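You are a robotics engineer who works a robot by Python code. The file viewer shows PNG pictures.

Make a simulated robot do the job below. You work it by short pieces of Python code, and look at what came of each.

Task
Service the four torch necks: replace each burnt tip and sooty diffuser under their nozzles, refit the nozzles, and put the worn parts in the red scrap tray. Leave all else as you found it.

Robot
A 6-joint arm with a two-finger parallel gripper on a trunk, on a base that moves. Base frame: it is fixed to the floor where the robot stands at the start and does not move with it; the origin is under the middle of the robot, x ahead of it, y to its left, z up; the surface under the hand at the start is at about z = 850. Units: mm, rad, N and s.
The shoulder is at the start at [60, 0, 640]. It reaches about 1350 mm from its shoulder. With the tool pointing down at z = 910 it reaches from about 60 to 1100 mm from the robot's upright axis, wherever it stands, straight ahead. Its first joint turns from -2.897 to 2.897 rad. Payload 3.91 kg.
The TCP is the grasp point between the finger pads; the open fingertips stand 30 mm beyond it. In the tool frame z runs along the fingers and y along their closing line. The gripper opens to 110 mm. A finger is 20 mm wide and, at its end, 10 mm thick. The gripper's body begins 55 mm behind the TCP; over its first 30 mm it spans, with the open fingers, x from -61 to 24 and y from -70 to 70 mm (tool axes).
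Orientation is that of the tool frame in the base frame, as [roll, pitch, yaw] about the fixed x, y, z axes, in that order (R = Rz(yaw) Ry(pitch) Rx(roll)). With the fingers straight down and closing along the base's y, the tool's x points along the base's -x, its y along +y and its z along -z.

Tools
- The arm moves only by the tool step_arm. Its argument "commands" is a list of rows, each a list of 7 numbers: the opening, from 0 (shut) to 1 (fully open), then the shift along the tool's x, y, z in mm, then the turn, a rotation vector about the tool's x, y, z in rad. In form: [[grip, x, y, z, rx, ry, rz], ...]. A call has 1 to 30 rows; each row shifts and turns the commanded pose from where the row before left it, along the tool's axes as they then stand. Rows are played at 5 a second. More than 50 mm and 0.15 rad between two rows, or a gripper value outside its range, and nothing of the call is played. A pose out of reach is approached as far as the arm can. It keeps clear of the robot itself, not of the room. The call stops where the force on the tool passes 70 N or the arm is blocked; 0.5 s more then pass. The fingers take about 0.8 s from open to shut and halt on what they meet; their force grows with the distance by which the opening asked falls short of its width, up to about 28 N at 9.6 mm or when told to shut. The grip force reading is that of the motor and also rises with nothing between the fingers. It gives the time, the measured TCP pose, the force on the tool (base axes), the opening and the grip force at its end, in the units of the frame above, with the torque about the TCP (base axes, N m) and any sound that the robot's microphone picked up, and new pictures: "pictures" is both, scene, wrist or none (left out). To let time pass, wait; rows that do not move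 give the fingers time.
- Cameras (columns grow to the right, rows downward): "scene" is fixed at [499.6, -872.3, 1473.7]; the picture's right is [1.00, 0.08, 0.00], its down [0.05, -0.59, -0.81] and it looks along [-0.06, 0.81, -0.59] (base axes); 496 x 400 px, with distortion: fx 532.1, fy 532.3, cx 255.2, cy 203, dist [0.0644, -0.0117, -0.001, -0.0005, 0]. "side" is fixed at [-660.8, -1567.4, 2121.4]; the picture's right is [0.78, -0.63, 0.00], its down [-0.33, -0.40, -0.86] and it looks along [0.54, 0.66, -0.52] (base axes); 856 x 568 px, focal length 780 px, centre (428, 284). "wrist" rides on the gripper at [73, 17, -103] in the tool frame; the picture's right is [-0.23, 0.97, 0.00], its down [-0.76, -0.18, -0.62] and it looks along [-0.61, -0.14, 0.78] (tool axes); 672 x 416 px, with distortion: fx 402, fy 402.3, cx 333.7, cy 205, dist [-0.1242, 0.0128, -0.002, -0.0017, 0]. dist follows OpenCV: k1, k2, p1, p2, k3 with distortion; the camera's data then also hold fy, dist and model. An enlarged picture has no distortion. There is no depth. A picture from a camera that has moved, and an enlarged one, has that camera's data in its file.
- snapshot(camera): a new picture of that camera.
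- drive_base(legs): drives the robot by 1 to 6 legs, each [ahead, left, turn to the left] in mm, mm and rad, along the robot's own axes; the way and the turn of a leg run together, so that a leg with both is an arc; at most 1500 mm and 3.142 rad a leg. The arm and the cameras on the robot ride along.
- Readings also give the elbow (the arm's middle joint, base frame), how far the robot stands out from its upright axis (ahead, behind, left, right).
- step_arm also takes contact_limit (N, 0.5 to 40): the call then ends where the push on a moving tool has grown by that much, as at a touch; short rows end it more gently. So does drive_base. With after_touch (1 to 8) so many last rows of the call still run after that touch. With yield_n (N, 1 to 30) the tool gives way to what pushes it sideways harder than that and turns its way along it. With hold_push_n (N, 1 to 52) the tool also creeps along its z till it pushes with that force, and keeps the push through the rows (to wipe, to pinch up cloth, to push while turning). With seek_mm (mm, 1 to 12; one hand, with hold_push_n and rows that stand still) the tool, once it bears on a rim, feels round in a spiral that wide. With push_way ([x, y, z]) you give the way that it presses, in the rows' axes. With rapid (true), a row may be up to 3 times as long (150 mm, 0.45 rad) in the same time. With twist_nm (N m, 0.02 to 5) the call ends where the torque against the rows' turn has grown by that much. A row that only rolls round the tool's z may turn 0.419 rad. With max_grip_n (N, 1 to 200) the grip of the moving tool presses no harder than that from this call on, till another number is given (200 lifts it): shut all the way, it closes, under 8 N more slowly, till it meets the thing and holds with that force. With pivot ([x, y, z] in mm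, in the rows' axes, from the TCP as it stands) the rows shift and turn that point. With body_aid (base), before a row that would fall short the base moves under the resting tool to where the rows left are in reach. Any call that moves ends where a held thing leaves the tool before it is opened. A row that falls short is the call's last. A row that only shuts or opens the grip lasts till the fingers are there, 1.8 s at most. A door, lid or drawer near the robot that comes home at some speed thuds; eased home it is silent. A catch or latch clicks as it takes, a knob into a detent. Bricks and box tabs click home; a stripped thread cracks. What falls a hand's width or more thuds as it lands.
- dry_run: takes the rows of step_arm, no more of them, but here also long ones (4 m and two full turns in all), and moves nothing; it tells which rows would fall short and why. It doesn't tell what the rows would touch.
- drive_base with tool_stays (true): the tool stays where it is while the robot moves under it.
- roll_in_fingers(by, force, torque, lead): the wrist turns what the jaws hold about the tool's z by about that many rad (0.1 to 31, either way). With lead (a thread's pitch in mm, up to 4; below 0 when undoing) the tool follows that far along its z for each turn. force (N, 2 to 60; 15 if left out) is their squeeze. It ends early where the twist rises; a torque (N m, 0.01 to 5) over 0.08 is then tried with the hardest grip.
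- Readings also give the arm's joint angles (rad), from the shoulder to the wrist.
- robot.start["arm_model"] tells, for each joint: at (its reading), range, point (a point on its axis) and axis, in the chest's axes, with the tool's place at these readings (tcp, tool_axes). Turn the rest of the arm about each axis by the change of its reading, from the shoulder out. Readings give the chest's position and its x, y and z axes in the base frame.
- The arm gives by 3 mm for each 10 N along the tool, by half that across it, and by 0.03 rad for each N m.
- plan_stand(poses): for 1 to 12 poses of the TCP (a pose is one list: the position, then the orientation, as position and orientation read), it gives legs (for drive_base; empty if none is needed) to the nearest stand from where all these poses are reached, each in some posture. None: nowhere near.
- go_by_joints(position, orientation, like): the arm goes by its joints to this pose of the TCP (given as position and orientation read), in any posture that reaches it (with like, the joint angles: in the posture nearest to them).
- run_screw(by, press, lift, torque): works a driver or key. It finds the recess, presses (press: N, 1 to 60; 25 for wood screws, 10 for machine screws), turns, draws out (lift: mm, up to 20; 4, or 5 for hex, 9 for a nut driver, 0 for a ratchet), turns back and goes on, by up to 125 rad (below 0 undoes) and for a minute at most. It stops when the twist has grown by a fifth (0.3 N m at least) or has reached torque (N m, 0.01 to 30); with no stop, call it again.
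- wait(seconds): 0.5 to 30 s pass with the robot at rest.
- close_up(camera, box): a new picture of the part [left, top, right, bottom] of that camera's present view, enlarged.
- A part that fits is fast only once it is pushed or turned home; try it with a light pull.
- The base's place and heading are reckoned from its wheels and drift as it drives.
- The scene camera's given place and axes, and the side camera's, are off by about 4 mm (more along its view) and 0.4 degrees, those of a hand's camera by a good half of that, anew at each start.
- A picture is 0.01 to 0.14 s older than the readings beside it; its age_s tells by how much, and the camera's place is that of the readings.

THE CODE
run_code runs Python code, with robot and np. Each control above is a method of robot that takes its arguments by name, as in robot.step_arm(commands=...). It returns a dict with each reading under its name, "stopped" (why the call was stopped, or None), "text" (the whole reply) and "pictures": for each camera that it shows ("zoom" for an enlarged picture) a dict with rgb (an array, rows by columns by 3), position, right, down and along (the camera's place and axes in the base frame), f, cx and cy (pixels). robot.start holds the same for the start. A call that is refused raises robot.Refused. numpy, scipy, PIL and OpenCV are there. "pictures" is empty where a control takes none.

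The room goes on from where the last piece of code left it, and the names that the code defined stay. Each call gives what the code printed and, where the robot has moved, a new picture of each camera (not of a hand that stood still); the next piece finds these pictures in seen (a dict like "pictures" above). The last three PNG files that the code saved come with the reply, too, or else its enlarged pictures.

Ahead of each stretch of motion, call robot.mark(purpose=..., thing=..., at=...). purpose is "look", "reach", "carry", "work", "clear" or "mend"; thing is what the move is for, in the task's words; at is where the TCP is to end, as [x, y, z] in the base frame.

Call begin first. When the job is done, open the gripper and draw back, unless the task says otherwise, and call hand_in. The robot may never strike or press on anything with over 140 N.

Request:
begin()

```text
The code runs in /workdir/runs/start0.
t: 0.0
position: [496.9, -320.1, 1161.9]
orientation: [3.141, 0.0, 3.139]
ft_force: [-0.3, 0.7, -0.6]
wrist_torque: [0.0, -0.01, -0.01]
gripper_width: 110.2
grip_force: 0.1
joint angles: [0.635, -0.068, 0.0, 1.475, 0.0, 1.733, -0.635]
elbow: [62.2, -2.2, 1235.9]
robot x, y, heading: [1.1, -0.4, -0.002]
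stands out: [611.0, 305.0, 305.0, 391.0]
chest position: [62.0, -0.9, 639.1]
chest axes: [[1.0, 0.0, -0.0023], [0.0, 1.0, 0.001], [0.0023, -0.001, 1.0]]
at 0 s; pictures: scene, wrist, side
```

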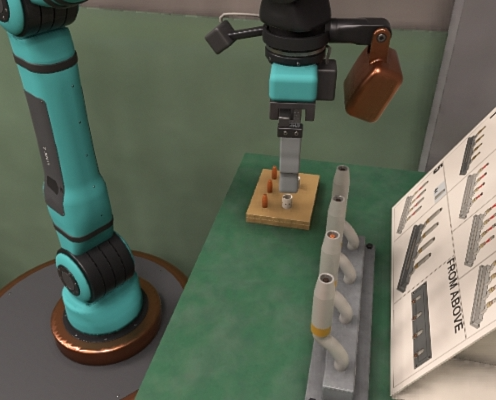

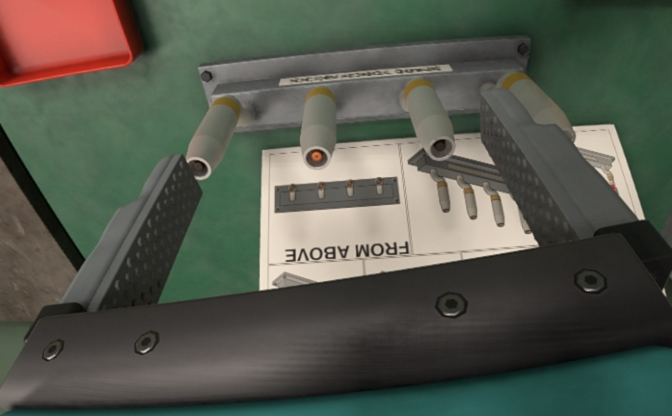

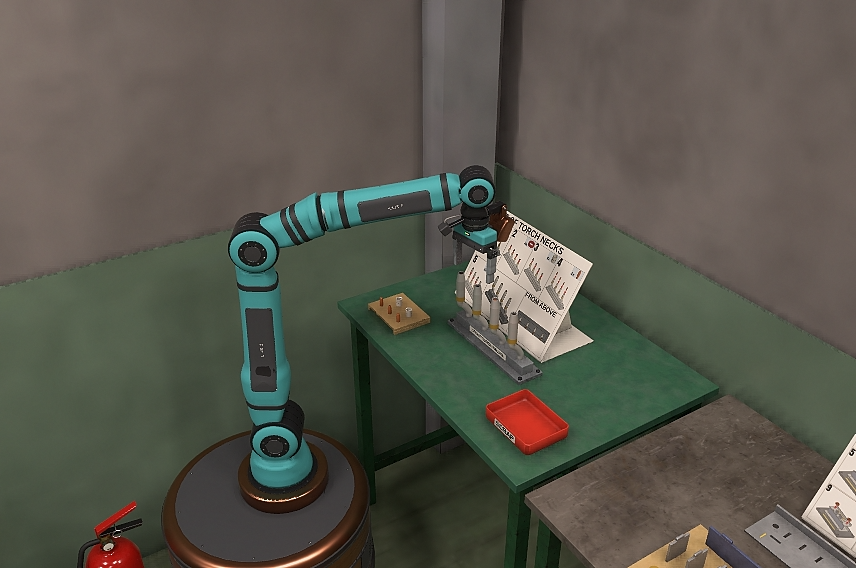

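```python
import numpy as np
from PIL import Image
print(robot.start.keys())
print(robot.start['text'])
print(robot.start['arm_model'])
for k,v in robot.start['pictures'].items():
    print(k,{a:b for a,b in v.items() if a!='rgb'})
def cu(cam,box,name):
    r=robot.close_up(camera=cam,box=box)
    p=r['pictures']['zoom']
    Image.fromarray(p['rgb']).save(name)
    print({a:b for a,b in p.items() if a!='rgb'},p['rgb'].shape)
    return p
cu('side',[440,190,620,370],'a.png')
cu('scene',[380,100,496,400],'b.png')
cu('side',[350,270,450,350],'c.png')
```

```text
dict_keys(['stopped', 'text', 't', 'position', 'orientation', 'ft_force', 'wrist_torque', 'gripper_width', 'grip_force', 'joint angles', 'elbow', 'robot x, y, heading', 'stands out', 'chest position', 'chest axes', 'pictures', 'arm_model'])
t: 0.0
position: [496.9, -320.1, 1161.9]
orientation: [3.141, 0.0, 3.139]
ft_force: [-0.3, 0.7, -0.6]
wrist_torque: [0.0, -0.01, -0.01]
gripper_width: 110.2
grip_force: 0.1
joint angles: [0.635, -0.068, 0.0, 1.475, 0.0, 1.733, -0.635]
elbow: [62.2, -2.2, 1235.9]
robot x, y, heading: [1.1, -0.4, -0.002]
stands out: [611.0, 305.0, 305.0, 391.0]
chest position: [62.0, -0.9, 639.1]
chest axes: [[1.0, 0.0, -0.0023], [0.0, 1.0, 0.001], [0.0023, -0.001, 1.0]]
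{'at': [0.636, -0.06807, 0.0, 1.47445, 0.00052, 1.73259, -0.63495], 'range': [[-2.86234, 2.86234], [-1.46608, 2.05949], [0.0, 0.0], [0.03491, 2.56563], [-2.86234, 2.86234], [-2.00713, 2.00713], [-3.00197, 3.00197]], 'point': [[-1.1, 0.5, -149.3], [-1.5, 0.6, 0.7], [-11.6, 8.0, 178.1], [1.8, -2.2, 595.2], [134.5, -100.2, 669.9], [429.7, -318.2, 731.7], [430.0, -318.3, 661.7]], 'axis': [[0.0023, -0.001, -1.0], [0.5939, 0.8045, 0.0006], [0.0, 0.0, 0.0], [0.5939, 0.8045, 0.0006], [0.7933, -0.5858, 0.1661], [0.5939, 0.8046, 0.001], [0.0047, -0.0022, -1.0]], 'slides': [False, False, False, False, False, False, False], 'tcp': [430.6, -318.6, 526.7], 'tool_axes': [[-1.0, 0.0009, -0.0047], [0.0009, 1.0, -0.0022], [0.0047, -0.0022, -1.0]]}
scene {'position': array([ 499.6, -872.3, 1473.7]), 'right': array([0.9969, 0.0791, 0.    ]), 'down': array([ 0.0465, -0.5865, -0.8086]), 'along': array([-0.064 ,  0.8061, -0.5883]), 'f': 532.1, 'cx': 255.2, 'cy': 203.0, 'fy': 532.3, 'dist': array([ 0.0644, -0.0117, -0.001 , -0.0005,  0.    ]), 'model': 'radial', 'age_s': 0.043}
wrist {'position': array([ 423.4, -304.1, 1266.2]), 'right': array([ 0.2283,  0.9735, -0.0015]), 'down': array([ 0.76  , -0.1773,  0.6253]), 'along': array([ 0.6085, -0.1439, -0.7804]), 'f': 402.0, 'cx': 333.7, 'cy': 205.0, 'fy': 402.3, 'dist': array([-0.1242,  0.0128, -0.002 , -0.0017,  0.    ]), 'model': 'radial', 'age_s': 0.043}
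side {'position': array([ -660.8, -1567.4,  2121.4]), 'right': array([ 0.7751, -0.6318,  0.    ]), 'down': array([-0.3254, -0.3991, -0.8572]), 'along': array([ 0.5416,  0.6644, -0.515 ]), 'f': 780.3, 'cx': 428.0, 'cy': 284.0, 'age_s': 0.035}
{'position': array([ -660.8, -1567.4,  2121.4]), 'right': array([ 0.7751, -0.6318,  0.    ]), 'down': array([-0.3254, -0.3991, -0.8572]), 'along': array([ 0.5416,  0.6644, -0.515 ]), 'f': 2462.2, 'cx': 106.1, 'cy': 296.6, 'age_s': 0.035} (568, 856, 3)
{'position': array([ 499.6, -872.3, 1473.7]), 'right': array([0.9969, 0.0791, 0.    ]), 'down': array([ 0.0465, -0.5865, -0.8086]), 'along': array([-0.064 ,  0.8061, -0.5883]), 'f': 705.8, 'cx': 159.8, 'cy': 135.7, 'age_s': 0.043} (394, 496, 3)
{'position': array([ -660.8, -1567.4,  2121.4]), 'right': array([ 0.7751, -0.6318,  0.    ]), 'down': array([-0.3254, -0.3991, -0.8572]), 'along': array([ 0.5416,  0.6644, -0.515 ]), 'f': 5540.0, 'cx': 626.8, 'cy': 99.4, 'age_s': 0.035} (568, 856, 3)
at 0 s; pictures: a.png, b.png, c.png
```

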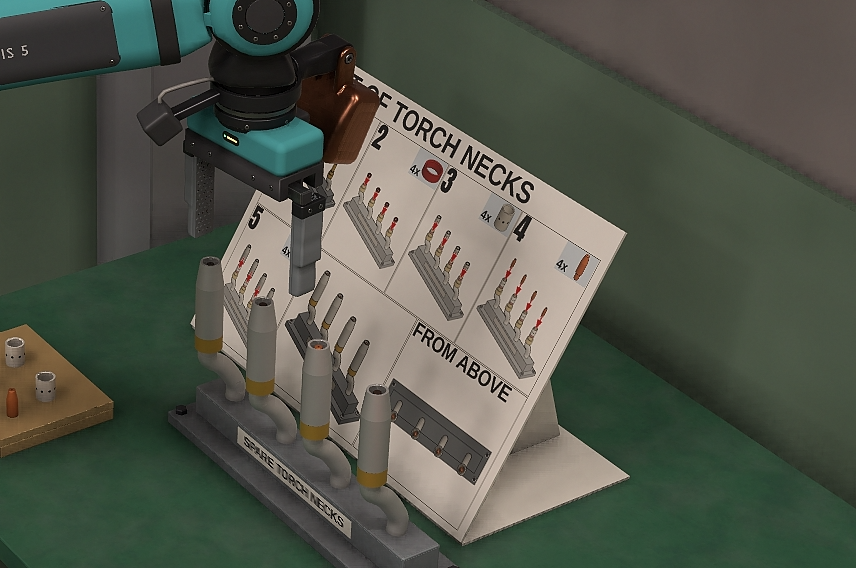

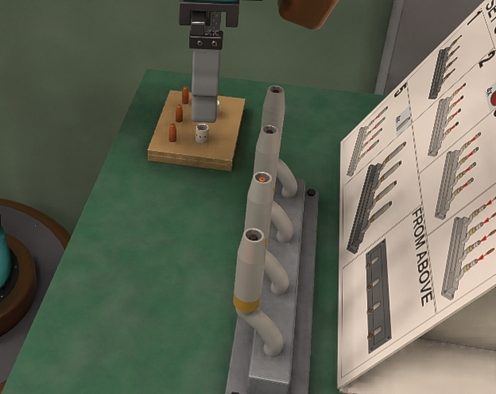

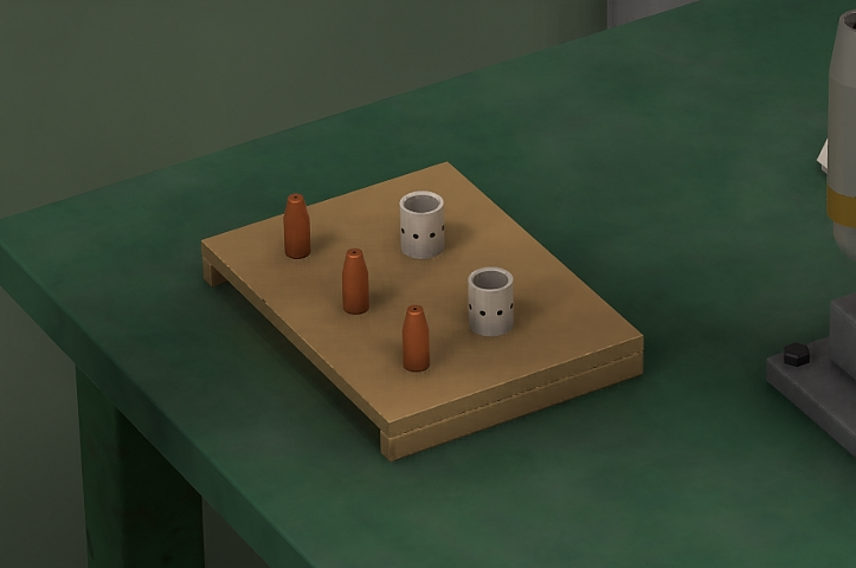

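```python
cu('side',[500,215,600,315],'a.png')
cu('side',[455,255,565,375],'b.png')
cu('wrist',[170,60,590,270],'c.png')
```

```text
{'position': array([ -660.8, -1567.4,  2121.4]), 'right': array([ 0.7751, -0.6318,  0.    ]), 'down': array([-0.3254, -0.3991, -0.8572]), 'along': array([ 0.5416,  0.6644, -0.515 ]), 'f': 4432.0, 'cx': -265.0, 'cy': 391.9, 'age_s': 0.035} (568, 856, 3)
{'position': array([ -660.8, -1567.4,  2121.4]), 'right': array([ 0.7751, -0.6318,  0.    ]), 'down': array([-0.3254, -0.3991, -0.8572]), 'along': array([ 0.5416,  0.6644, -0.515 ]), 'f': 3693.3, 'cx': 39.9, 'cy': 137.3, 'age_s': 0.035} (568, 856, 3)
{'position': array([ 423.4, -304.1, 1266.2]), 'right': array([ 0.2283,  0.9735, -0.0015]), 'down': array([ 0.76  , -0.1773,  0.6253]), 'along': array([ 0.6085, -0.1439, -0.7804]), 'f': 605.2, 'cx': 254.9, 'cy': 272.8, 'age_s': 0.043} (416, 672, 3)
at 0 s; pictures: a.png, b.png, c.png
```

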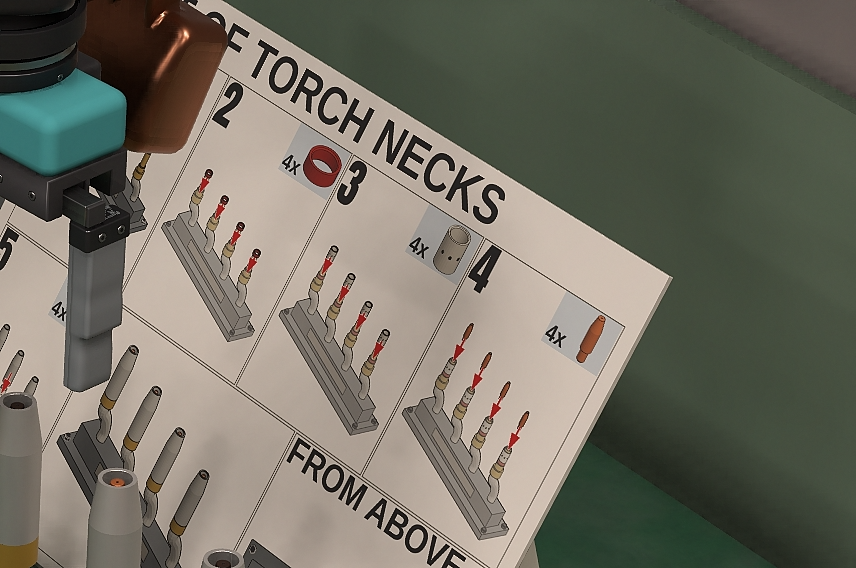

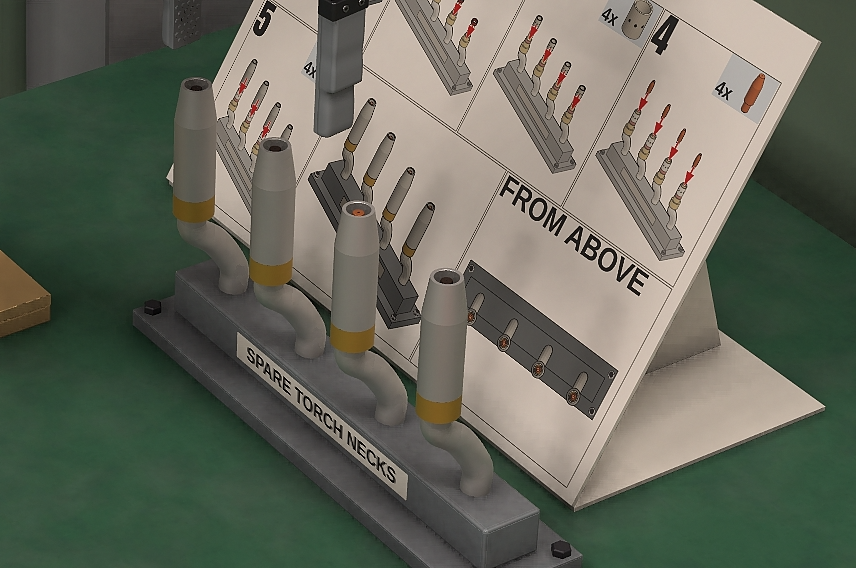

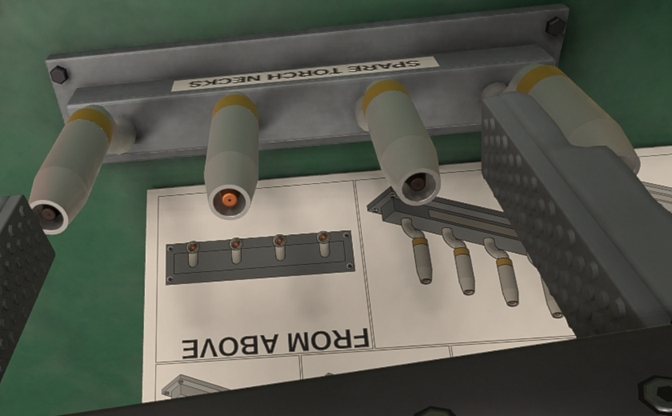

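```python
cu('scene',[390,110,496,250],'a.png')
cu('scene',[390,210,496,350],'b.png')
cu('scene',[290,155,380,345],'c.png')
```

```text
{'position': array([ 499.6, -872.3, 1473.7]), 'right': array([0.9969, 0.0791, 0.    ]), 'down': array([ 0.0465, -0.5865, -0.8086]), 'along': array([-0.064 ,  0.8061, -0.5883]), 'f': 1507.0, 'cx': -221.8, 'cy': 261.4, 'age_s': 0.043} (394, 496, 3)
{'position': array([ 499.6, -872.3, 1473.7]), 'right': array([0.9969, 0.0791, 0.    ]), 'down': array([ 0.0465, -0.5865, -0.8086]), 'along': array([-0.064 ,  0.8061, -0.5883]), 'f': 1510.6, 'cx': -223.5, 'cy': -19.9, 'age_s': 0.043} (394, 496, 3)
{'position': array([ 499.6, -872.3, 1473.7]), 'right': array([0.9969, 0.0791, 0.    ]), 'down': array([ 0.0465, -0.5865, -0.8086]), 'along': array([-0.064 ,  0.8061, -0.5883]), 'f': 1108.1, 'cx': 82.3, 'cy': 99.7, 'age_s': 0.043} (394, 496, 3)
at 0 s; pictures: a.png, b.png, c.png
```

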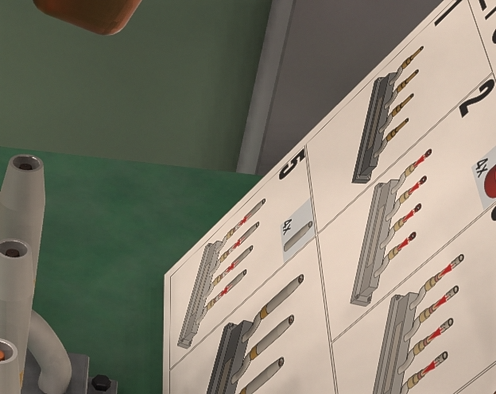

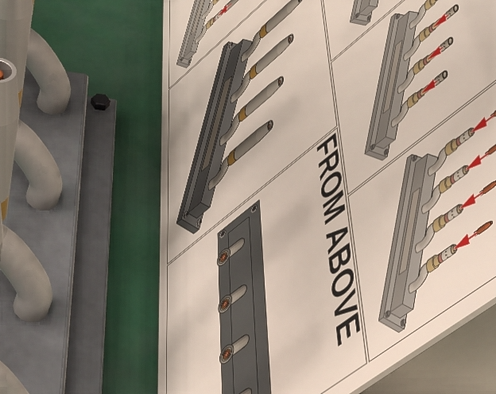

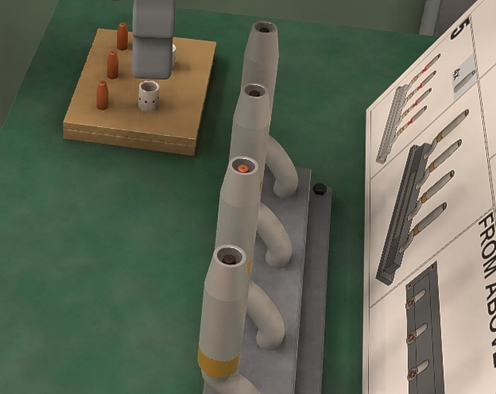

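```python
import cv2
from scipy.spatial.transform import Rotation as Rot
def ray(p,u,v):
    if 'dist' in p and p['dist'] is not None:
        K=np.array([[p['f'],0,p['cx']],[0,p.get('fy',p['f']),p['cy']],[0,0,1.]])
        x,y=cv2.undistortPointsIter(np.array([[[u,v]]],float),K,np.array(p['dist'],float),None,None,(3,100,1e-9))[0,0]
    else:
        x,y=(u-p['cx'])/p['f'],(v-p['cy'])/p['f']
    d=np.array(p['along'])+x*np.array(p['right'])+y*np.array(p['down'])
    return np.array(p['position'],float),d/np.linalg.norm(d)
def proj(p,X):
    X=np.array(X,float)-p['position']
    c=np.array([X@p['right'],X@p['down'],X@p['along']])
    if 'dist' in p and p['dist'] is not None:
        K=np.array([[p['f'],0,p['cx']],[0,p.get('fy',p['f']),p['cy']],[0,0,1.]])
        return cv2.projectPoints(c[None],np.zeros(3),np.zeros(3),K,np.array(p['dist'],float))[0][0,0]
    return np.array([p['cx']+p['f']*c[0]/c[2],p['cy']+p['f']*c[1]/c[2]])
def tri(*obs):
    A=np.zeros((3,3));b=np.zeros(3);rs=[ray(*o) for o in obs]
    for o,d in rs:
        M=np.eye(3)-np.outer(d,d);A+=M;b+=M@o
    X=np.linalg.solve(A,b)
    return X,[round(float(np.linalg.norm(np.cross(X-o,d))),2) for o,d in rs]
def atz(p,u,v,z):
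    o,d=ray(p,u,v);return o+d*(z-o[2])/d[2]
np.set_printoptions(precision=2,suppress=True)
S1=cu('side',[445,262,535,352],'a.png')
C1=cu('scene',[300,160,380,226],'b.png')
C2=cu('scene',[290,222,370,288],'c.png')
```

```text
{'position': array([ -660.8, -1567.4,  2121.4]), 'right': array([ 0.78, -0.63,  0.  ]), 'down': array([-0.33, -0.4 , -0.86]), 'along': array([ 0.54,  0.66, -0.52]), 'f': 4924.5, 'cx': 36.7, 'cy': 138.8, 'age_s': 0.035} (568, 856, 3)
{'position': array([ 499.6, -872.3, 1473.7]), 'right': array([1.  , 0.08, 0.  ]), 'down': array([ 0.05, -0.59, -0.81]), 'along': array([-0.06,  0.81, -0.59]), 'f': 3181.1, 'cx': -257.8, 'cy': 256.7, 'age_s': 0.043} (394, 496, 3)
{'position': array([ 499.6, -872.3, 1473.7]), 'right': array([1.  , 0.08, 0.  ]), 'down': array([ 0.05, -0.59, -0.81]), 'along': array([-0.06,  0.81, -0.59]), 'f': 3185.0, 'cx': -198.9, 'cy': -113.8, 'age_s': 0.043} (394, 496, 3)
at 0 s; pictures: a.png, b.png, c.png
```

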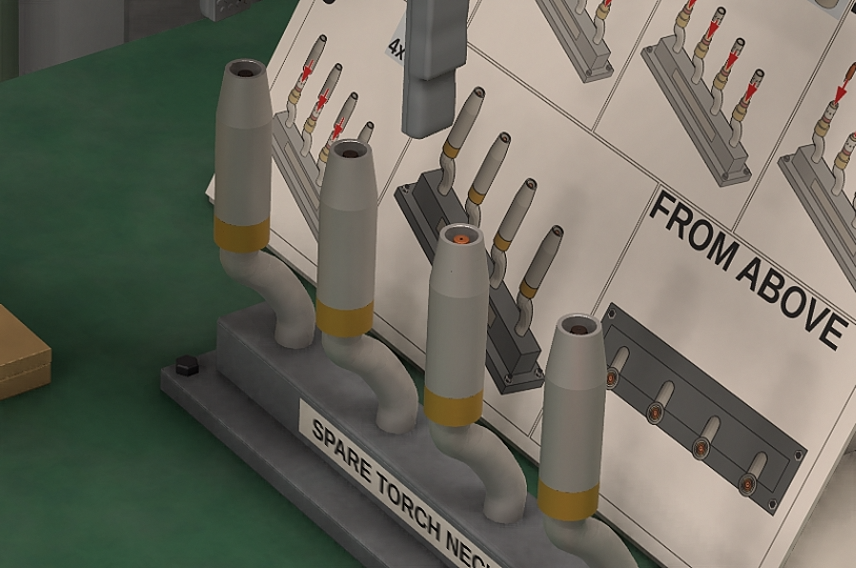

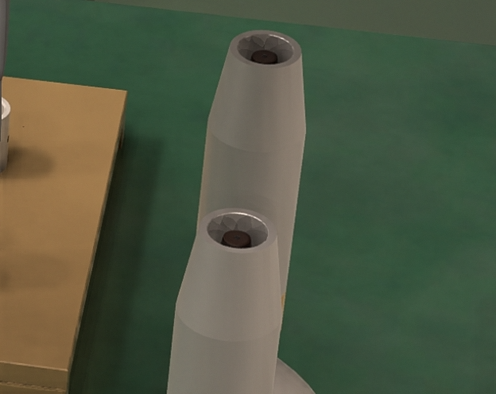

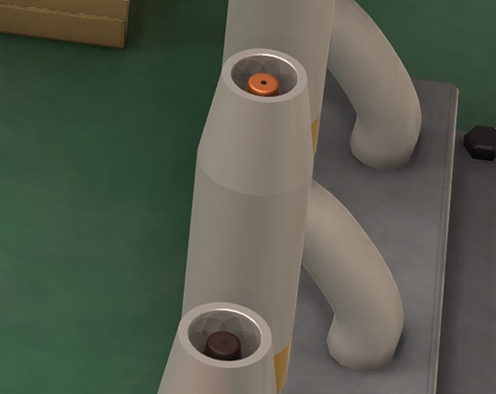

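```python
W1=cu('wrist',[180,85,350,190],'a.png')
W2=cu('wrist',[380,65,550,170],'b.png')
C3=cu('scene',[240,160,325,230],'c.png')
```

```text
{'position': array([ 423.4, -304.1, 1266.2]), 'right': array([ 0.23,  0.97, -0.  ]), 'down': array([ 0.76, -0.18,  0.63]), 'along': array([ 0.61, -0.14, -0.78]), 'f': 1546.8, 'cx': 607.7, 'cy': 473.7, 'age_s': 0.043} (416, 672, 3)
{'position': array([ 423.4, -304.1, 1266.2]), 'right': array([ 0.23,  0.97, -0.  ]), 'down': array([ 0.76, -0.18,  0.63]), 'along': array([ 0.61, -0.14, -0.78]), 'f': 1478.3, 'cx': -171.0, 'cy': 543.7, 'age_s': 0.043} (416, 672, 3)
{'position': array([ 499.6, -872.3, 1473.7]), 'right': array([1.  , 0.08, 0.  ]), 'down': array([ 0.05, -0.59, -0.81]), 'along': array([-0.06,  0.81, -0.59]), 'f': 3000.1, 'cx': 94.0, 'cy': 242.1, 'age_s': 0.043} (394, 496, 3)
at 0 s; pictures: a.png, b.png, c.png
```

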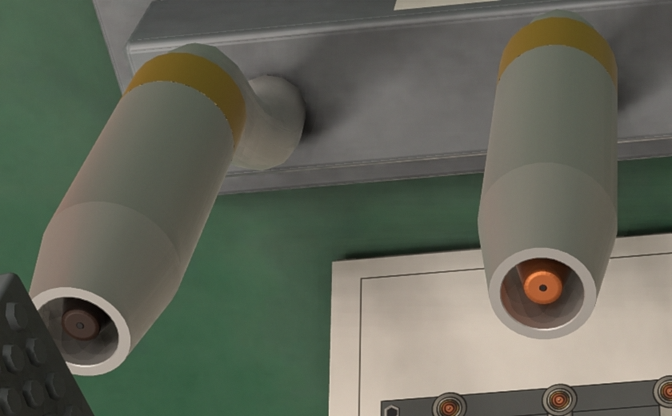

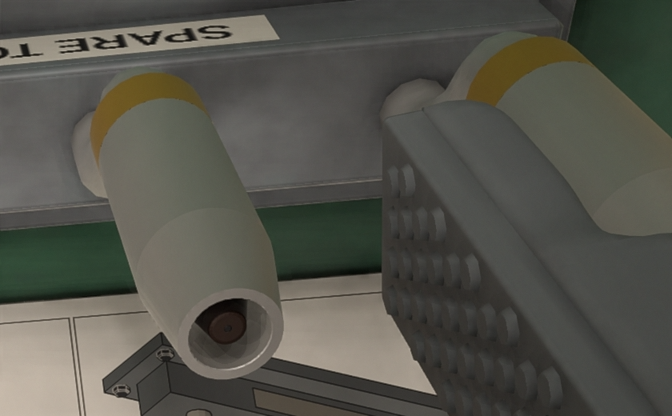

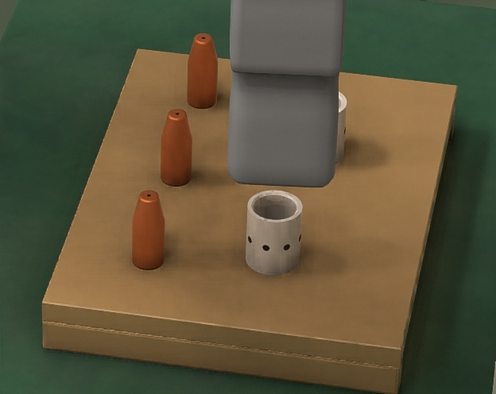

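```python
S2=cu('side',[350,270,450,350],'a.png')
obsN={'A':[(S1,579,324),(C2,224,335.5),(W1,78,331)],'B':[(S1,461,233),(C2,264,75),(W1,542,293)],'C':[(S1,351,149),(C1,238,229),(W2,231,334)],'D':[(S1,245,68),(C1,265,49)]}
for k,o in obsN.items():
    print(k,tri(*o),tri(*o[:2]), tri(*o[1:]) if len(o)>2 else None, tri(o[0],o[2]) if len(o)>2 else None)
print('tips',tri((S2,415,308),(C3,149,195)),tri((S2,355,251),(C3,177,114)),tri((S2,295,197),(C3,203,38)))
print('tip base',tri((S2,415,364),(C3,148,260)))
print('diff',tri((S2,490,279),(C3,274,206)),tri((S2,490,324),(C3,273,259)))
print('board corners',tri((S2,390,424),(C3,42,301)),tri((S2,643,336),(C3,401,349)),tri((S2,448,162),(C3,457,86)),tri((S2,202,241),(C3,138,49)))
print('board foot',tri((S2,392,461),(C3,44,348)))
```

```text
{'position': array([ -660.8, -1567.4,  2121.4]), 'right': array([ 0.78, -0.63,  0.  ]), 'down': array([-0.33, -0.4 , -0.86]), 'along': array([ 0.54,  0.66, -0.52]), 'f': 5540.0, 'cx': 626.8, 'cy': 99.4, 'age_s': 0.035} (568, 856, 3)
A (array([ 545.81, -426.55, 1045.77]), [2.01, 1.14, 1.36]) (array([ 544.88, -429.55, 1048.72]), [0.9, 0.9]) (array([ 544.92, -425.39, 1045.76]), [0.36, 0.36]) (array([ 546.77, -426.93, 1044.55]), [1.46, 1.46])
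B (array([ 556.21, -347.42, 1046.11]), [1.86, 0.91, 1.34]) (array([ 555.36, -350.51, 1048.73]), [0.69, 0.69]) (array([ 555.44, -346.47, 1046.05]), [0.42, 0.42]) (array([ 557.32, -347.39, 1044.71]), [1.4, 1.4])
C (array([ 566.98, -268.13, 1045.99]), [2.25, 1.19, 1.39]) (array([ 565.85, -272.02, 1048.71]), [1.08, 1.08]) (array([ 566.19, -267.02, 1046.21]), [0.36, 0.36]) (array([ 569.38, -267.06, 1043.01]), [1.39, 1.39])
D (array([ 576.25, -192.63, 1048.3 ]), [0.77, 0.77]) (array([ 576.25, -192.63, 1048.3 ]), [0.77, 0.77]) None None
tips (array([453.44, -64.89, 902.66]), [1.66, 1.66]) (array([459.91, -16.11, 902.94]), [1.51, 1.51]) (array([466.28,  34.03, 902.37]), [1.67, 1.67])
tip base (array([453.36, -64.  , 875.25]), [1.75, 1.75])
diff (array([494.7 , -60.97, 897.75]), [1.67, 1.67]) (array([495.14, -59.86, 875.12]), [1.71, 1.71])
board corners (array([420.06, -90.8 , 875.3 ]), [2.51, 2.51]) (array([ 537.8 , -106.5 ,  875.54]), [1.93, 1.93]) (array([558.48,  50.37, 875.94]), [1.84, 1.84]) (array([441.  ,  67.07, 875.08]), [2.12, 2.12])
board foot (array([420.65, -90.92, 856.52]), [1.94, 1.94])
at 0 s; pictures: a.png
```

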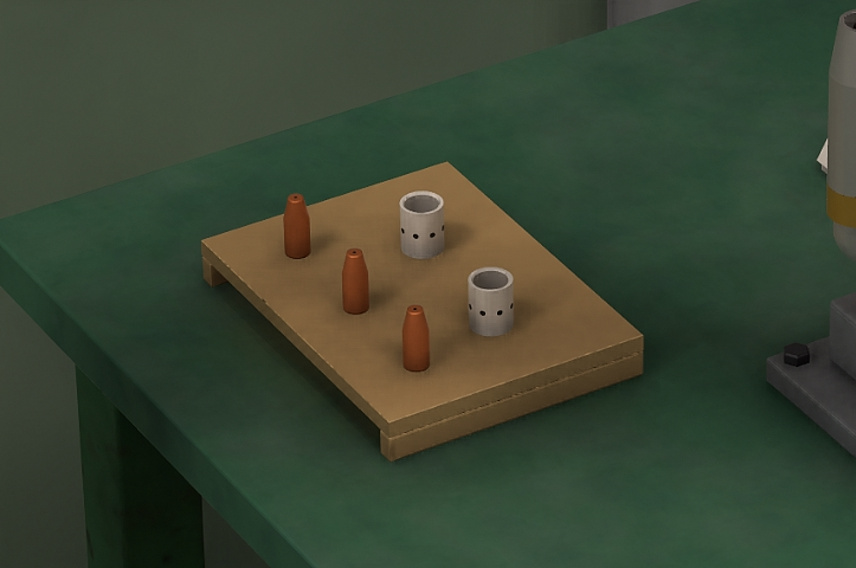

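```python
P0=robot.start['pictures']
S3=cu('side',[470,375,590,465],'a.png')
S4=cu('side',[420,160,620,380],'b.png')
C4=cu('scene',[195,0,415,200],'c.png')
```

```text
{'position': array([ -660.8, -1567.4,  2121.4]), 'right': array([ 0.78, -0.63,  0.  ]), 'down': array([-0.33, -0.4 , -0.86]), 'along': array([ 0.54,  0.66, -0.52]), 'f': 4924.5, 'cx': -215.7, 'cy': -574.3, 'age_s': 0.035} (568, 856, 3)
{'position': array([ -660.8, -1567.4,  2121.4]), 'right': array([ 0.78, -0.63,  0.  ]), 'down': array([-0.33, -0.4 , -0.86]), 'along': array([ 0.54,  0.66, -0.52]), 'f': 2014.6, 'cx': 190.5, 'cy': 320.1, 'age_s': 0.035} (568, 856, 3)
{'position': array([ 499.6, -872.3, 1473.7]), 'right': array([1.  , 0.08, 0.  ]), 'down': array([ 0.05, -0.59, -0.81]), 'along': array([-0.06,  0.81, -0.59]), 'f': 1060.0, 'cx': 149.6, 'cy': 400.0, 'age_s': 0.043} (394, 496, 3)
at 0 s; pictures: a.png, b.png, c.png
```

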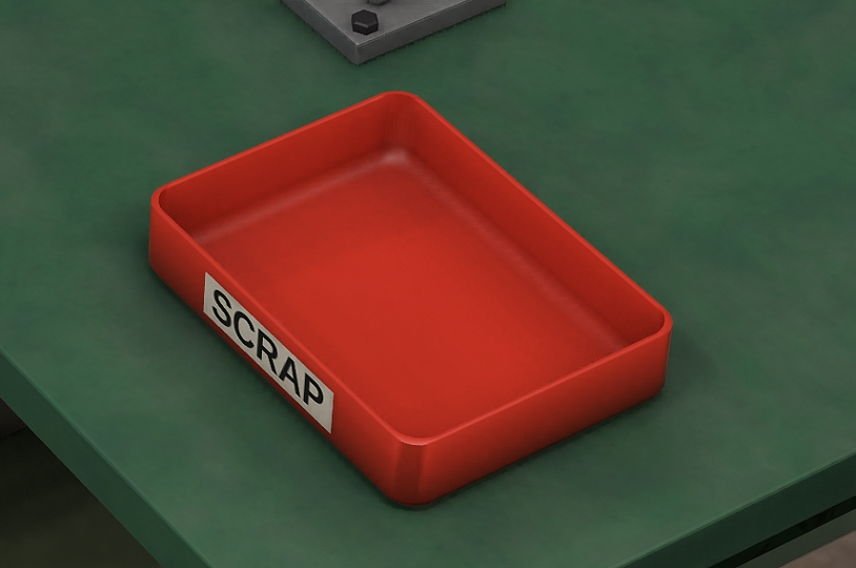

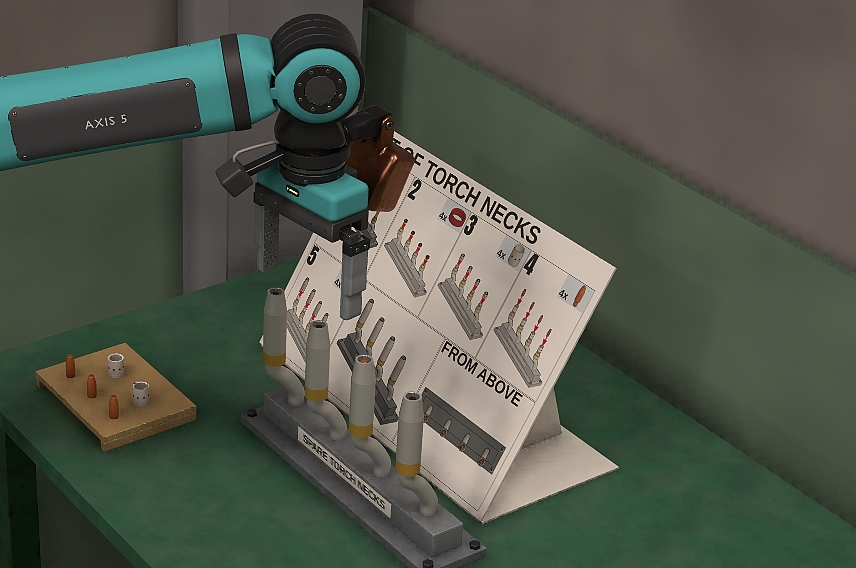

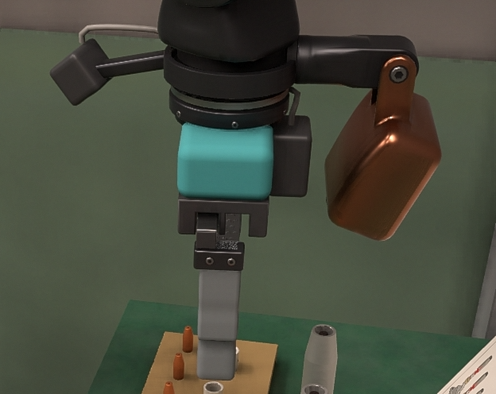

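```python
for uv in [(150,195),(402,88),(676,320),(412,448)]: print('tray rim',atz(S3,*uv,888))
print('tray foot',atz(S3,412,508,853))
print('tray wrist',atz(P0['wrist'],135,62,888), tri((S3,402,92),(P0['wrist'],132,60)))
print('card bottom near',tri((S4,484,523),(P0['scene'],391,396)),atz(S4,484,523,853))
print('card bottom far',tri((S4,260,342),(P0['scene'],391,208)),atz(S4,260,342,853))
o,d=ray(S4,616,267)
b1=atz(S4,484,523,853);b2=atz(S4,260,342,853);e=(b2-b1)/np.linalg.norm(b2-b1)
t=((b1-o)@e)/(d@e);print('card top near',o+t*d,e)
print('copper',tri((S4,385,211),(C4,385,239)),tri((S4,413,160),(C4,441,155)), tri((S4,389,123),(C4,399,74)))
print('bolt',tri((S4,477,545),(P0['wrist'],0,0)) if False else atz(S4,477,545,868))
for k in obsN: pass
print('band bottom A',tri((S1,568,512),(P0['scene'],321,335)))
```

```text
tray rim [ 381.42 -512.24  888.  ]
tray rim [ 503.67 -527.36  888.  ]
tray rim [ 484.67 -689.21  888.  ]
tray rim [ 358.82 -675.63  888.  ]
tray foot [ 365.04 -672.71  853.  ]
tray wrist [ 501.25 -521.34  888.  ] (array([ 501.44, -526.6 ,  885.22]), [2.55, 2.55])
card bottom near (array([ 642.05, -448.57,  862.64]), [3.76, 3.76]) [ 650.66 -444.91  853.  ]
card bottom far (array([692.88, -37.14, 865.83]), [1.17, 1.17]) [705.54 -23.35 853.  ]
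card top near [ 794.42 -463.62 1117.65] [0.13 0.99 0.  ]
copper (array([ 587.68, -336.58, 1199.61]), [0.81, 0.81]) (array([ 607.01, -351.47, 1255.34]), [1.32, 1.32]) (array([ 582.67, -340.3 , 1295.08]), [1.15, 1.15])
bolt [ 602.47 -479.62  868.  ]
band bottom A (array([ 545.75, -430.76,  955.95]), [0.53, 0.53])
at 0 s; pictures: none, as the robot has not moved
```

```python
PSI=-0.133
def Rdown(psi): return Rot.from_euler('xyz',[np.pi,0,np.pi+psi])
st={'r':robot.start,'g':1.0}
def pos(): return np.array(st['r']['position'],float)
def rot(): return Rot.from_euler('xyz',st['r']['orientation'])
def show(r):
    print({k:r[k] for k in ['t','position','orientation','ft_force','wrist_torque','gripper_width','grip_force','stopped'] if k in r})
    extra=[l for l in r['text'].split('\n') if not l.split(':')[0] in ('t','position','orientation','ft_force','wrist_torque','gripper_width','grip_force','elbow','robot x, y, heading','stands out','chest position','chest axes')]
    print('   ',' | '.join(extra))
def keep(r,quiet=False):
    st['r']=r
    if not quiet: show(r)
    return r
def dense(pts,blend):
    pts=[np.array(p,float) for p in pts];out=[pts[0]]
    for i in range(1,len(pts)-1):
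        a,b,c=pts[i-1],pts[i],pts[i+1]
        la,lc=np.linalg.norm(b-a),np.linalg.norm(c-b)
        bl=blend[i-1] if hasattr(blend,'__len__') else blend
        ra=min(bl,la*(0.98 if i==1 else 0.5));rc=min(bl,lc*(0.98 if i==len(pts)-2 else 0.5))
        p=b+(a-b)/max(la,1e-9)*ra;q=b+(c-b)/max(lc,1e-9)*rc
        for t in np.linspace(0,1,20): out.append((1-t)**2*p+2*t*(1-t)*b+t*t*q)
    out.append(pts[-1]);out=np.array(out)
    s=np.r_[0,np.cumsum(np.linalg.norm(np.diff(out,axis=0),axis=1))]
    return out,s
def plan(pts,R1=None,g1=None,vmax=45,acc=14,blend=40,rwin=(0,1),gwin=(0,1)):
    p0=pos();R0=rot();R1=R0 if R1 is None else R1;g0=st['g'];g1=g0 if g1 is None else g1
    P,s=dense([p0]+list(pts),blend);L=s[-1]
    rv=(R0.inv()*R1).as_rotvec();ang=np.linalg.norm(rv)
    v=min(vmax,np.sqrt(max(L,1e-6)*acc));T=L/v+v/acc;ta=v/acc
    n=int(np.ceil(max(T,ang*1.6/0.145/(rwin[1]-rwin[0]),1)))
    while True:
        ts=np.linspace(0,T,n+1)
        ss=np.where(ts<ta,0.5*acc*ts**2,np.where(ts>T-ta,L-0.5*acc*(T-ts)**2,0.5*acc*ta**2+v*(ts-ta)))
        Q=np.stack([np.interp(ss,s,P[:,i]) for i in range(3)],1)
        def sm(w):
            x=np.clip((ss/max(L,1e-9)-w[0])/(w[1]-w[0]),0,1) if w!=(0,1) else ts/T
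            return x*x*(3-2*x) if w==(0,1) else x
        fr=sm(rwin);fg=sm(gwin)
        Rs=[R0*Rot.from_rotvec(rv*f) for f in fr]
        rows=[[float(np.clip(g0+(g1-g0)*fg[i+1],0,1))]+list(Rs[i].inv().apply(Q[i+1]-Q[i]))+list((Rs[i].inv()*Rs[i+1]).as_rotvec()) for i in range(n)]
        A=np.array(rows)
        if np.linalg.norm(A[:,1:4],axis=1).max()<49.5 and np.linalg.norm(A[:,4:],axis=1).max()<0.148: break
        n+=1
    return [[float(x) for x in r] for r in rows]
def run(rows,pictures=None,quiet=False,**kw):
    if pictures: kw['pictures']=pictures
    for i in range(0,len(rows),30):
        r=robot.step_arm(commands=rows[i:i+30],**kw)
        st['g']=rows[min(i+29,len(rows)-1)][0]
        keep(r,quiet)
        if r['stopped']: break
    return r
def go(pts,R1=None,g1=None,vmax=45,acc=14,blend=40,rwin=(0,1),gwin=(0,1),**kw):
    return run(plan(pts,R1,g1,vmax,acc,blend,rwin,gwin),**kw)
N={'A':np.array([545.3,-425.8,1045.8]),'B':np.array([555.8,-346.6,1046]),'C':np.array([566.4,-267.3,1046]),'D':np.array([577,-188,1046])}
tgt=N['A']+[0,0,50]
robot.mark(purpose='reach',thing='nozzle of the first torch neck',at=[float(x) for x in N['A']+[0,0,-15]])
r=go([N['A']+[0,0,105],tgt],Rdown(PSI),46/110,blend=45)
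```

```text
{'t': 2.7, 'position': [543.5, -423.8, 1100.5], 'orientation': [-3.14, 0.003, 3.015], 'ft_force': [0.1, 0.4, -0.7], 'wrist_torque': [0.02, 0.0, -0.01], 'gripper_width': 45.9, 'grip_force': 0.0, 'stopped': None}
    joint angles: [0.723, 0.082, 0.0, 1.424, 0.002, 1.627, -0.595] | joints allow a turn about the tool's z of: [3.491, -2.269]
at 3 s; pictures: scene, wrist, side
```

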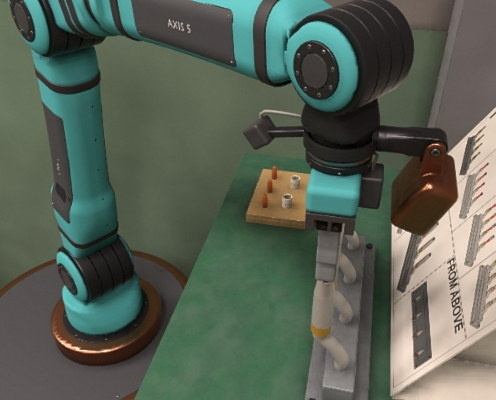

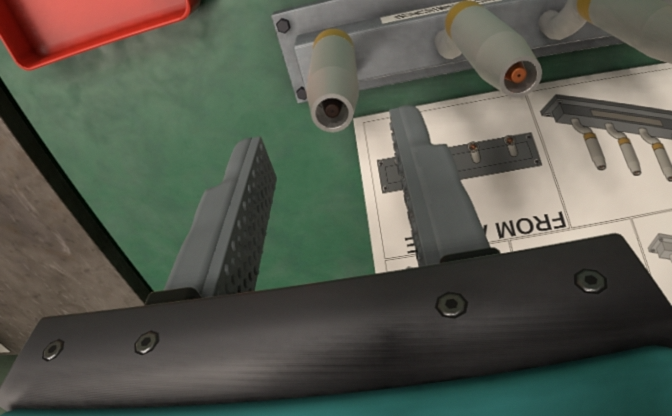

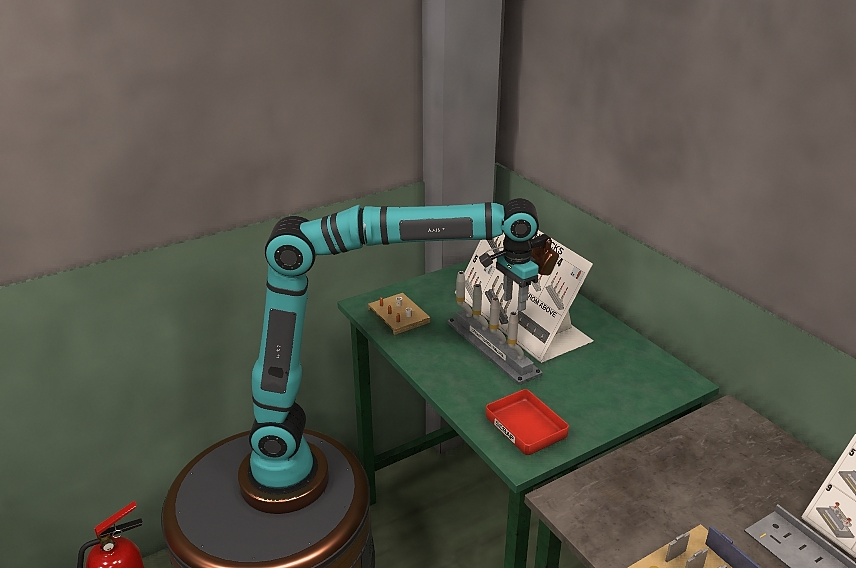

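```python
print({a:b for a,b in seen['wrist'].items() if a!='rgb'})
print(r['text'])
W3=cu('wrist',[235,20,435,170],'a.png')
W4=cu('wrist',[430,0,600,105],'b.png')
S5=cu('side',[470,225,580,345],'c.png')
```

```text
{'position': array([ 473. , -397. , 1201.3]), 'right': array([ 0.35,  0.94, -0.  ]), 'down': array([ 0.73, -0.27,  0.63]), 'along': array([ 0.59, -0.22, -0.78]), 'f': 402.0, 'cx': 333.7, 'cy': 205.0, 'fy': 402.3, 'dist': array([-0.12,  0.01, -0.  , -0.  ,  0.  ]), 'model': 'radial', 'age_s': 0.036}
t: 2.7
position: [543.5, -423.8, 1100.5]
orientation: [-3.14, 0.003, 3.015]
ft_force: [0.1, 0.4, -0.7]
wrist_torque: [0.02, 0.0, -0.01]
gripper_width: 45.9
grip_force: 0.0
joint angles: [0.723, 0.082, 0.0, 1.424, 0.002, 1.627, -0.595]
elbow: [130.0, -62.6, 1225.6]
joints allow a turn about the tool's z of: [3.491, -2.269]
robot x, y, heading: [1.1, -0.4, -0.002]
stands out: [661.0, 305.0, 305.0, 484.0]
chest position: [62.3, -1.3, 639.1]
chest axes: [[1.0, 0.0, -0.0028], [0.0, 1.0, 0.0016], [0.0028, -0.0016, 1.0]]
{'position': array([ 473. , -397. , 1201.3]), 'right': array([ 0.35,  0.94, -0.  ]), 'down': array([ 0.73, -0.27,  0.63]), 'along': array([ 0.59, -0.22, -0.78]), 'f': 1070.5, 'cx': 331.4, 'cy': 508.9, 'age_s': 0.036} (416, 672, 3)
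{'position': array([ 473. , -397. , 1201.3]), 'right': array([ 0.35,  0.94, -0.  ]), 'down': array([ 0.73, -0.27,  0.63]), 'along': array([ 0.59, -0.22, -0.78]), 'f': 1339.4, 'cx': -319.5, 'cy': 753.5, 'age_s': 0.036} (416, 672, 3)
{'position': array([ -660.8, -1567.4,  2121.4]), 'right': array([ 0.78, -0.63,  0.  ]), 'down': array([-0.33, -0.4 , -0.86]), 'along': array([ 0.54,  0.66, -0.52]), 'f': 3693.3, 'cx': -31.1, 'cy': 279.3, 'age_s': 0.027} (568, 856, 3)
at 3 s; pictures: a.png, b.png, c.png
```

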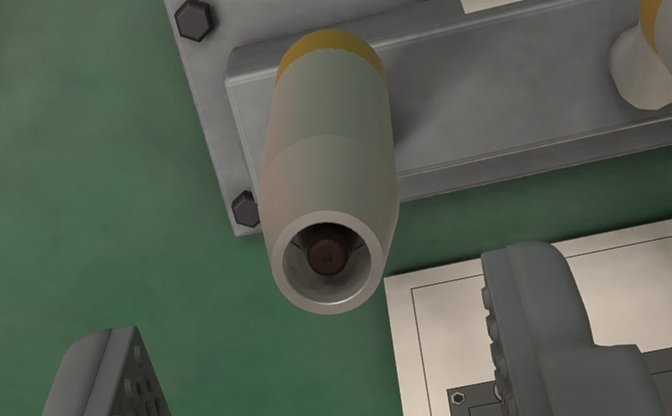

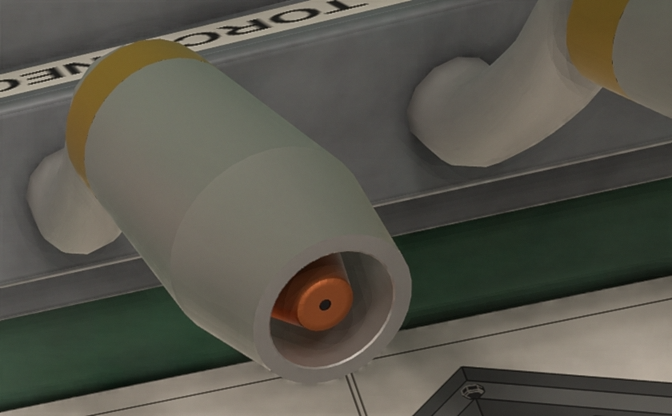

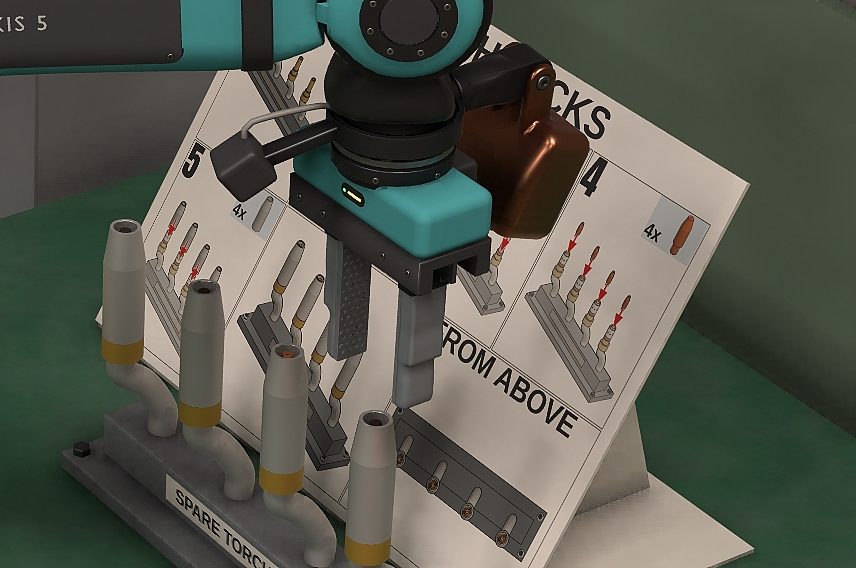

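```python
AM=robot.start['arm_model']
def fk(r):
    q=r['joint angles'];p=np.array(AM['tcp'],float);R=np.array(AM['tool_axes'],float).T
    for i in reversed(range(7)):
        a=np.array(AM['axis'][i],float)
        if np.linalg.norm(a)<.5: continue
        Q=Rot.from_rotvec(a/np.linalg.norm(a)*(q[i]-AM['at'][i])).as_matrix();c=np.array(AM['point'][i])
        p=c+Q@(p-c);R=Q@R
    C=np.array(r['chest axes']).T
    return np.array(r['chest position'])+C@p,C@R
print(fk(robot.start)[0],robot.start['position'])
print(fk(r)[0],r['position'])
np.set_printoptions(precision=4)
for rr,p in [(robot.start,P0['wrist']),(r,seen['wrist']),(r,W3)]:
    R=Rot.from_euler('xyz',rr['orientation']).inv()
    print(R.apply(p['position']-np.array(rr['position'])),R.apply(p['right']),R.apply(p['down']),R.apply(p['along']))
np.set_printoptions(precision=2)
print('A',tri((W1,78,331),(W3,327.5,262)),atz(W3,327.5,262,1046))
print('B',tri((W1,542,293),(W4,332,309)),atz(W4,332,309,1046))
s=robot.snapshot(camera='wrist');print(s['text'],s['pictures']['wrist']['position'])
```

```text
[ 494.   -319.63 1164.16] [496.9, -320.1, 1161.9]
[ 540.75 -423.63 1102.85] [543.5, -423.8, 1100.5]
[  73.5412   15.8712 -104.2906] [-0.2258  0.9741  0.0021] [-0.7605 -0.175  -0.6254] [-0.6089 -0.1428  0.7803]
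[  73.0167   17.5237 -101.0475] [-0.228   0.9737 -0.0002] [-0.7607 -0.1782 -0.6241] [-0.6077 -0.1422  0.7813]
[  73.0167   17.5237 -101.0475] [-0.228   0.9737 -0.0002] [-0.7607 -0.1782 -0.6241] [-0.6077 -0.1422  0.7813]
A (array([ 541.86, -423.18, 1049.83]), [0.39, 0.39]) [ 543.17 -423.91 1046.  ]
B (array([ 553.32, -346.18, 1048.02]), [0.41, 0.41]) [ 553.91 -345.63 1046.  ]
taken [ 473.  -397.  1201.3]
at 3 s; pictures: none, as the robot has not moved
```

```python
r=keep(robot.wait(seconds=0.5));print(fk(r)[0])
s=robot.snapshot(camera='wrist');print(s.keys(),s['pictures']['wrist']['position'])
```

```text
{'t': 3.2, 'position': [543.6, -423.9, 1100.4], 'orientation': [-3.14, 0.003, 3.015], 'ft_force': [0.1, -0.7, 0.3], 'wrist_torque': [-0.02, 0.0, -0.02], 'gripper_width': 45.9, 'grip_force': 0.0, 'stopped': None}
    mean force: [0.2, 0.2, -0.1] | joint angles: [0.723, 0.084, 0.0, 1.424, 0.002, 1.627, -0.595]
[ 541.24 -425.04 1101.27]
dict_keys(['stopped', 'text', 'taken', 'pictures']) [ 473.1 -397.1 1201.2]
at 3 s; pictures: scene, wrist, side
```

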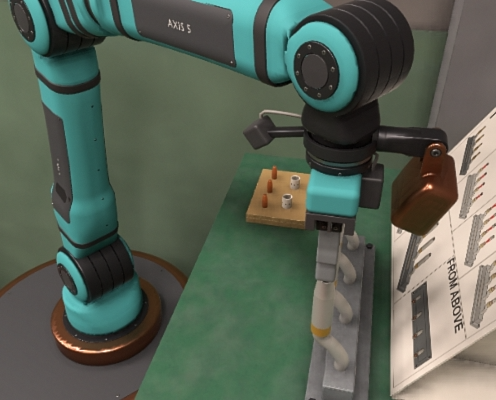

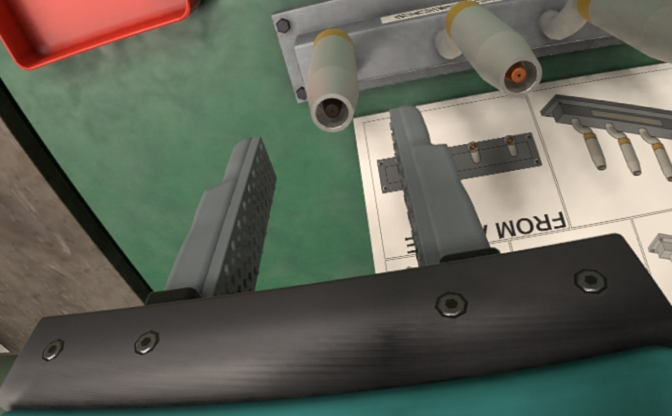

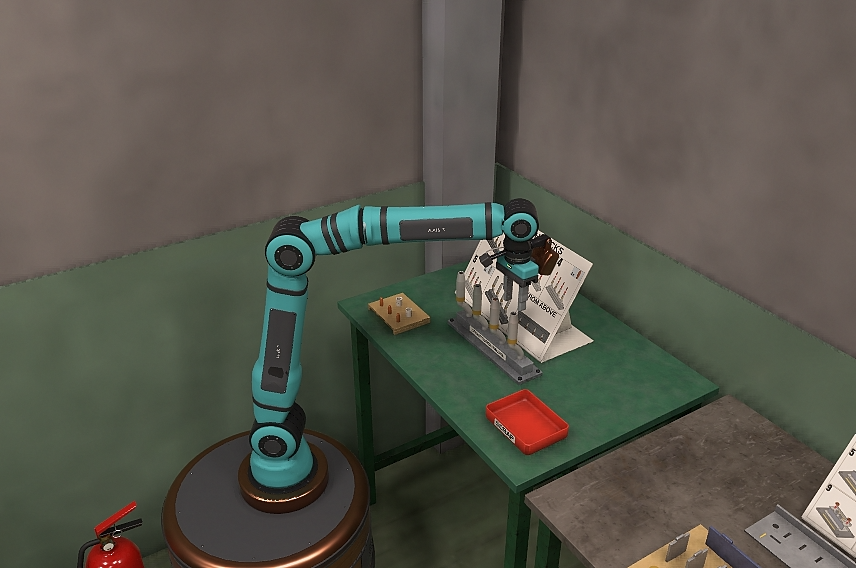

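```python
from PIL import ImageDraw
CAM={'position':np.array([73.3,16.8,-102.8]),'right':np.array([-0.2269,0.9739,0.001]),'down':np.array([-0.7606,-0.1766,-0.6247]),'along':np.array([-0.6083,-0.1425,0.7808])}
def tcam(p,C=None):
    q=dict(p);q.update(C or CAM);return q
def overlay(p,lines,name,scale=1,pts=()):
    im=Image.fromarray(p['rgb']).resize((p['rgb'].shape[1]*scale,p['rgb'].shape[0]*scale),Image.LANCZOS);d=ImageDraw.Draw(im)
    for L in lines:
        uv=[tuple((proj(p,X)+.5)*scale-.5) for X in L];d.line(uv,fill=(255,255,0),width=1)
    for X in pts:
        u,v=(proj(p,X)+.5)*scale-.5;d.line([(u-4,v),(u+4,v)],fill=(0,255,255));d.line([(u,v-4),(u,v+4)],fill=(0,255,255))
    im.save(name)
def fing(w):
    L=[]
    for s in(-1,1):
        L.append([[10,s*w/2,z] for z in np.linspace(-40,30,8)]+[[-10,s*w/2,z] for z in np.linspace(30,-40,8)])
        L.append([[10,s*w/2,30],[10,s*(w/2+10),30],[10,s*(w/2+10),10]])
    return L
F1=cu('wrist',[190,120,310,300],'a.png');F2=cu('wrist',[370,90,490,270],'b.png')
overlay(tcam(F1),fing(45.9),'a.png',2);overlay(tcam(F2),fing(45.9),'b.png',2)
overlay(tcam(P0['wrist']),fing(110.2),'c.png',2)
```

```text
{'position': array([ 473.1, -397.1, 1201.2]), 'right': array([ 0.35,  0.94, -0.  ]), 'down': array([ 0.73, -0.27,  0.63]), 'along': array([ 0.59, -0.22, -0.78]), 'f': 909.4, 'cx': 528.9, 'cy': 195.7, 'age_s': 0.044} (416, 672, 3)
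{'position': array([ 473.1, -397.1, 1201.2]), 'right': array([ 0.35,  0.94, -0.  ]), 'down': array([ 0.73, -0.27,  0.63]), 'along': array([ 0.59, -0.22, -0.78]), 'f': 903.7, 'cx': 113.7, 'cy': 265.7, 'age_s': 0.044} (416, 672, 3)
at 3 s; pictures: a.png, b.png, c.png
```

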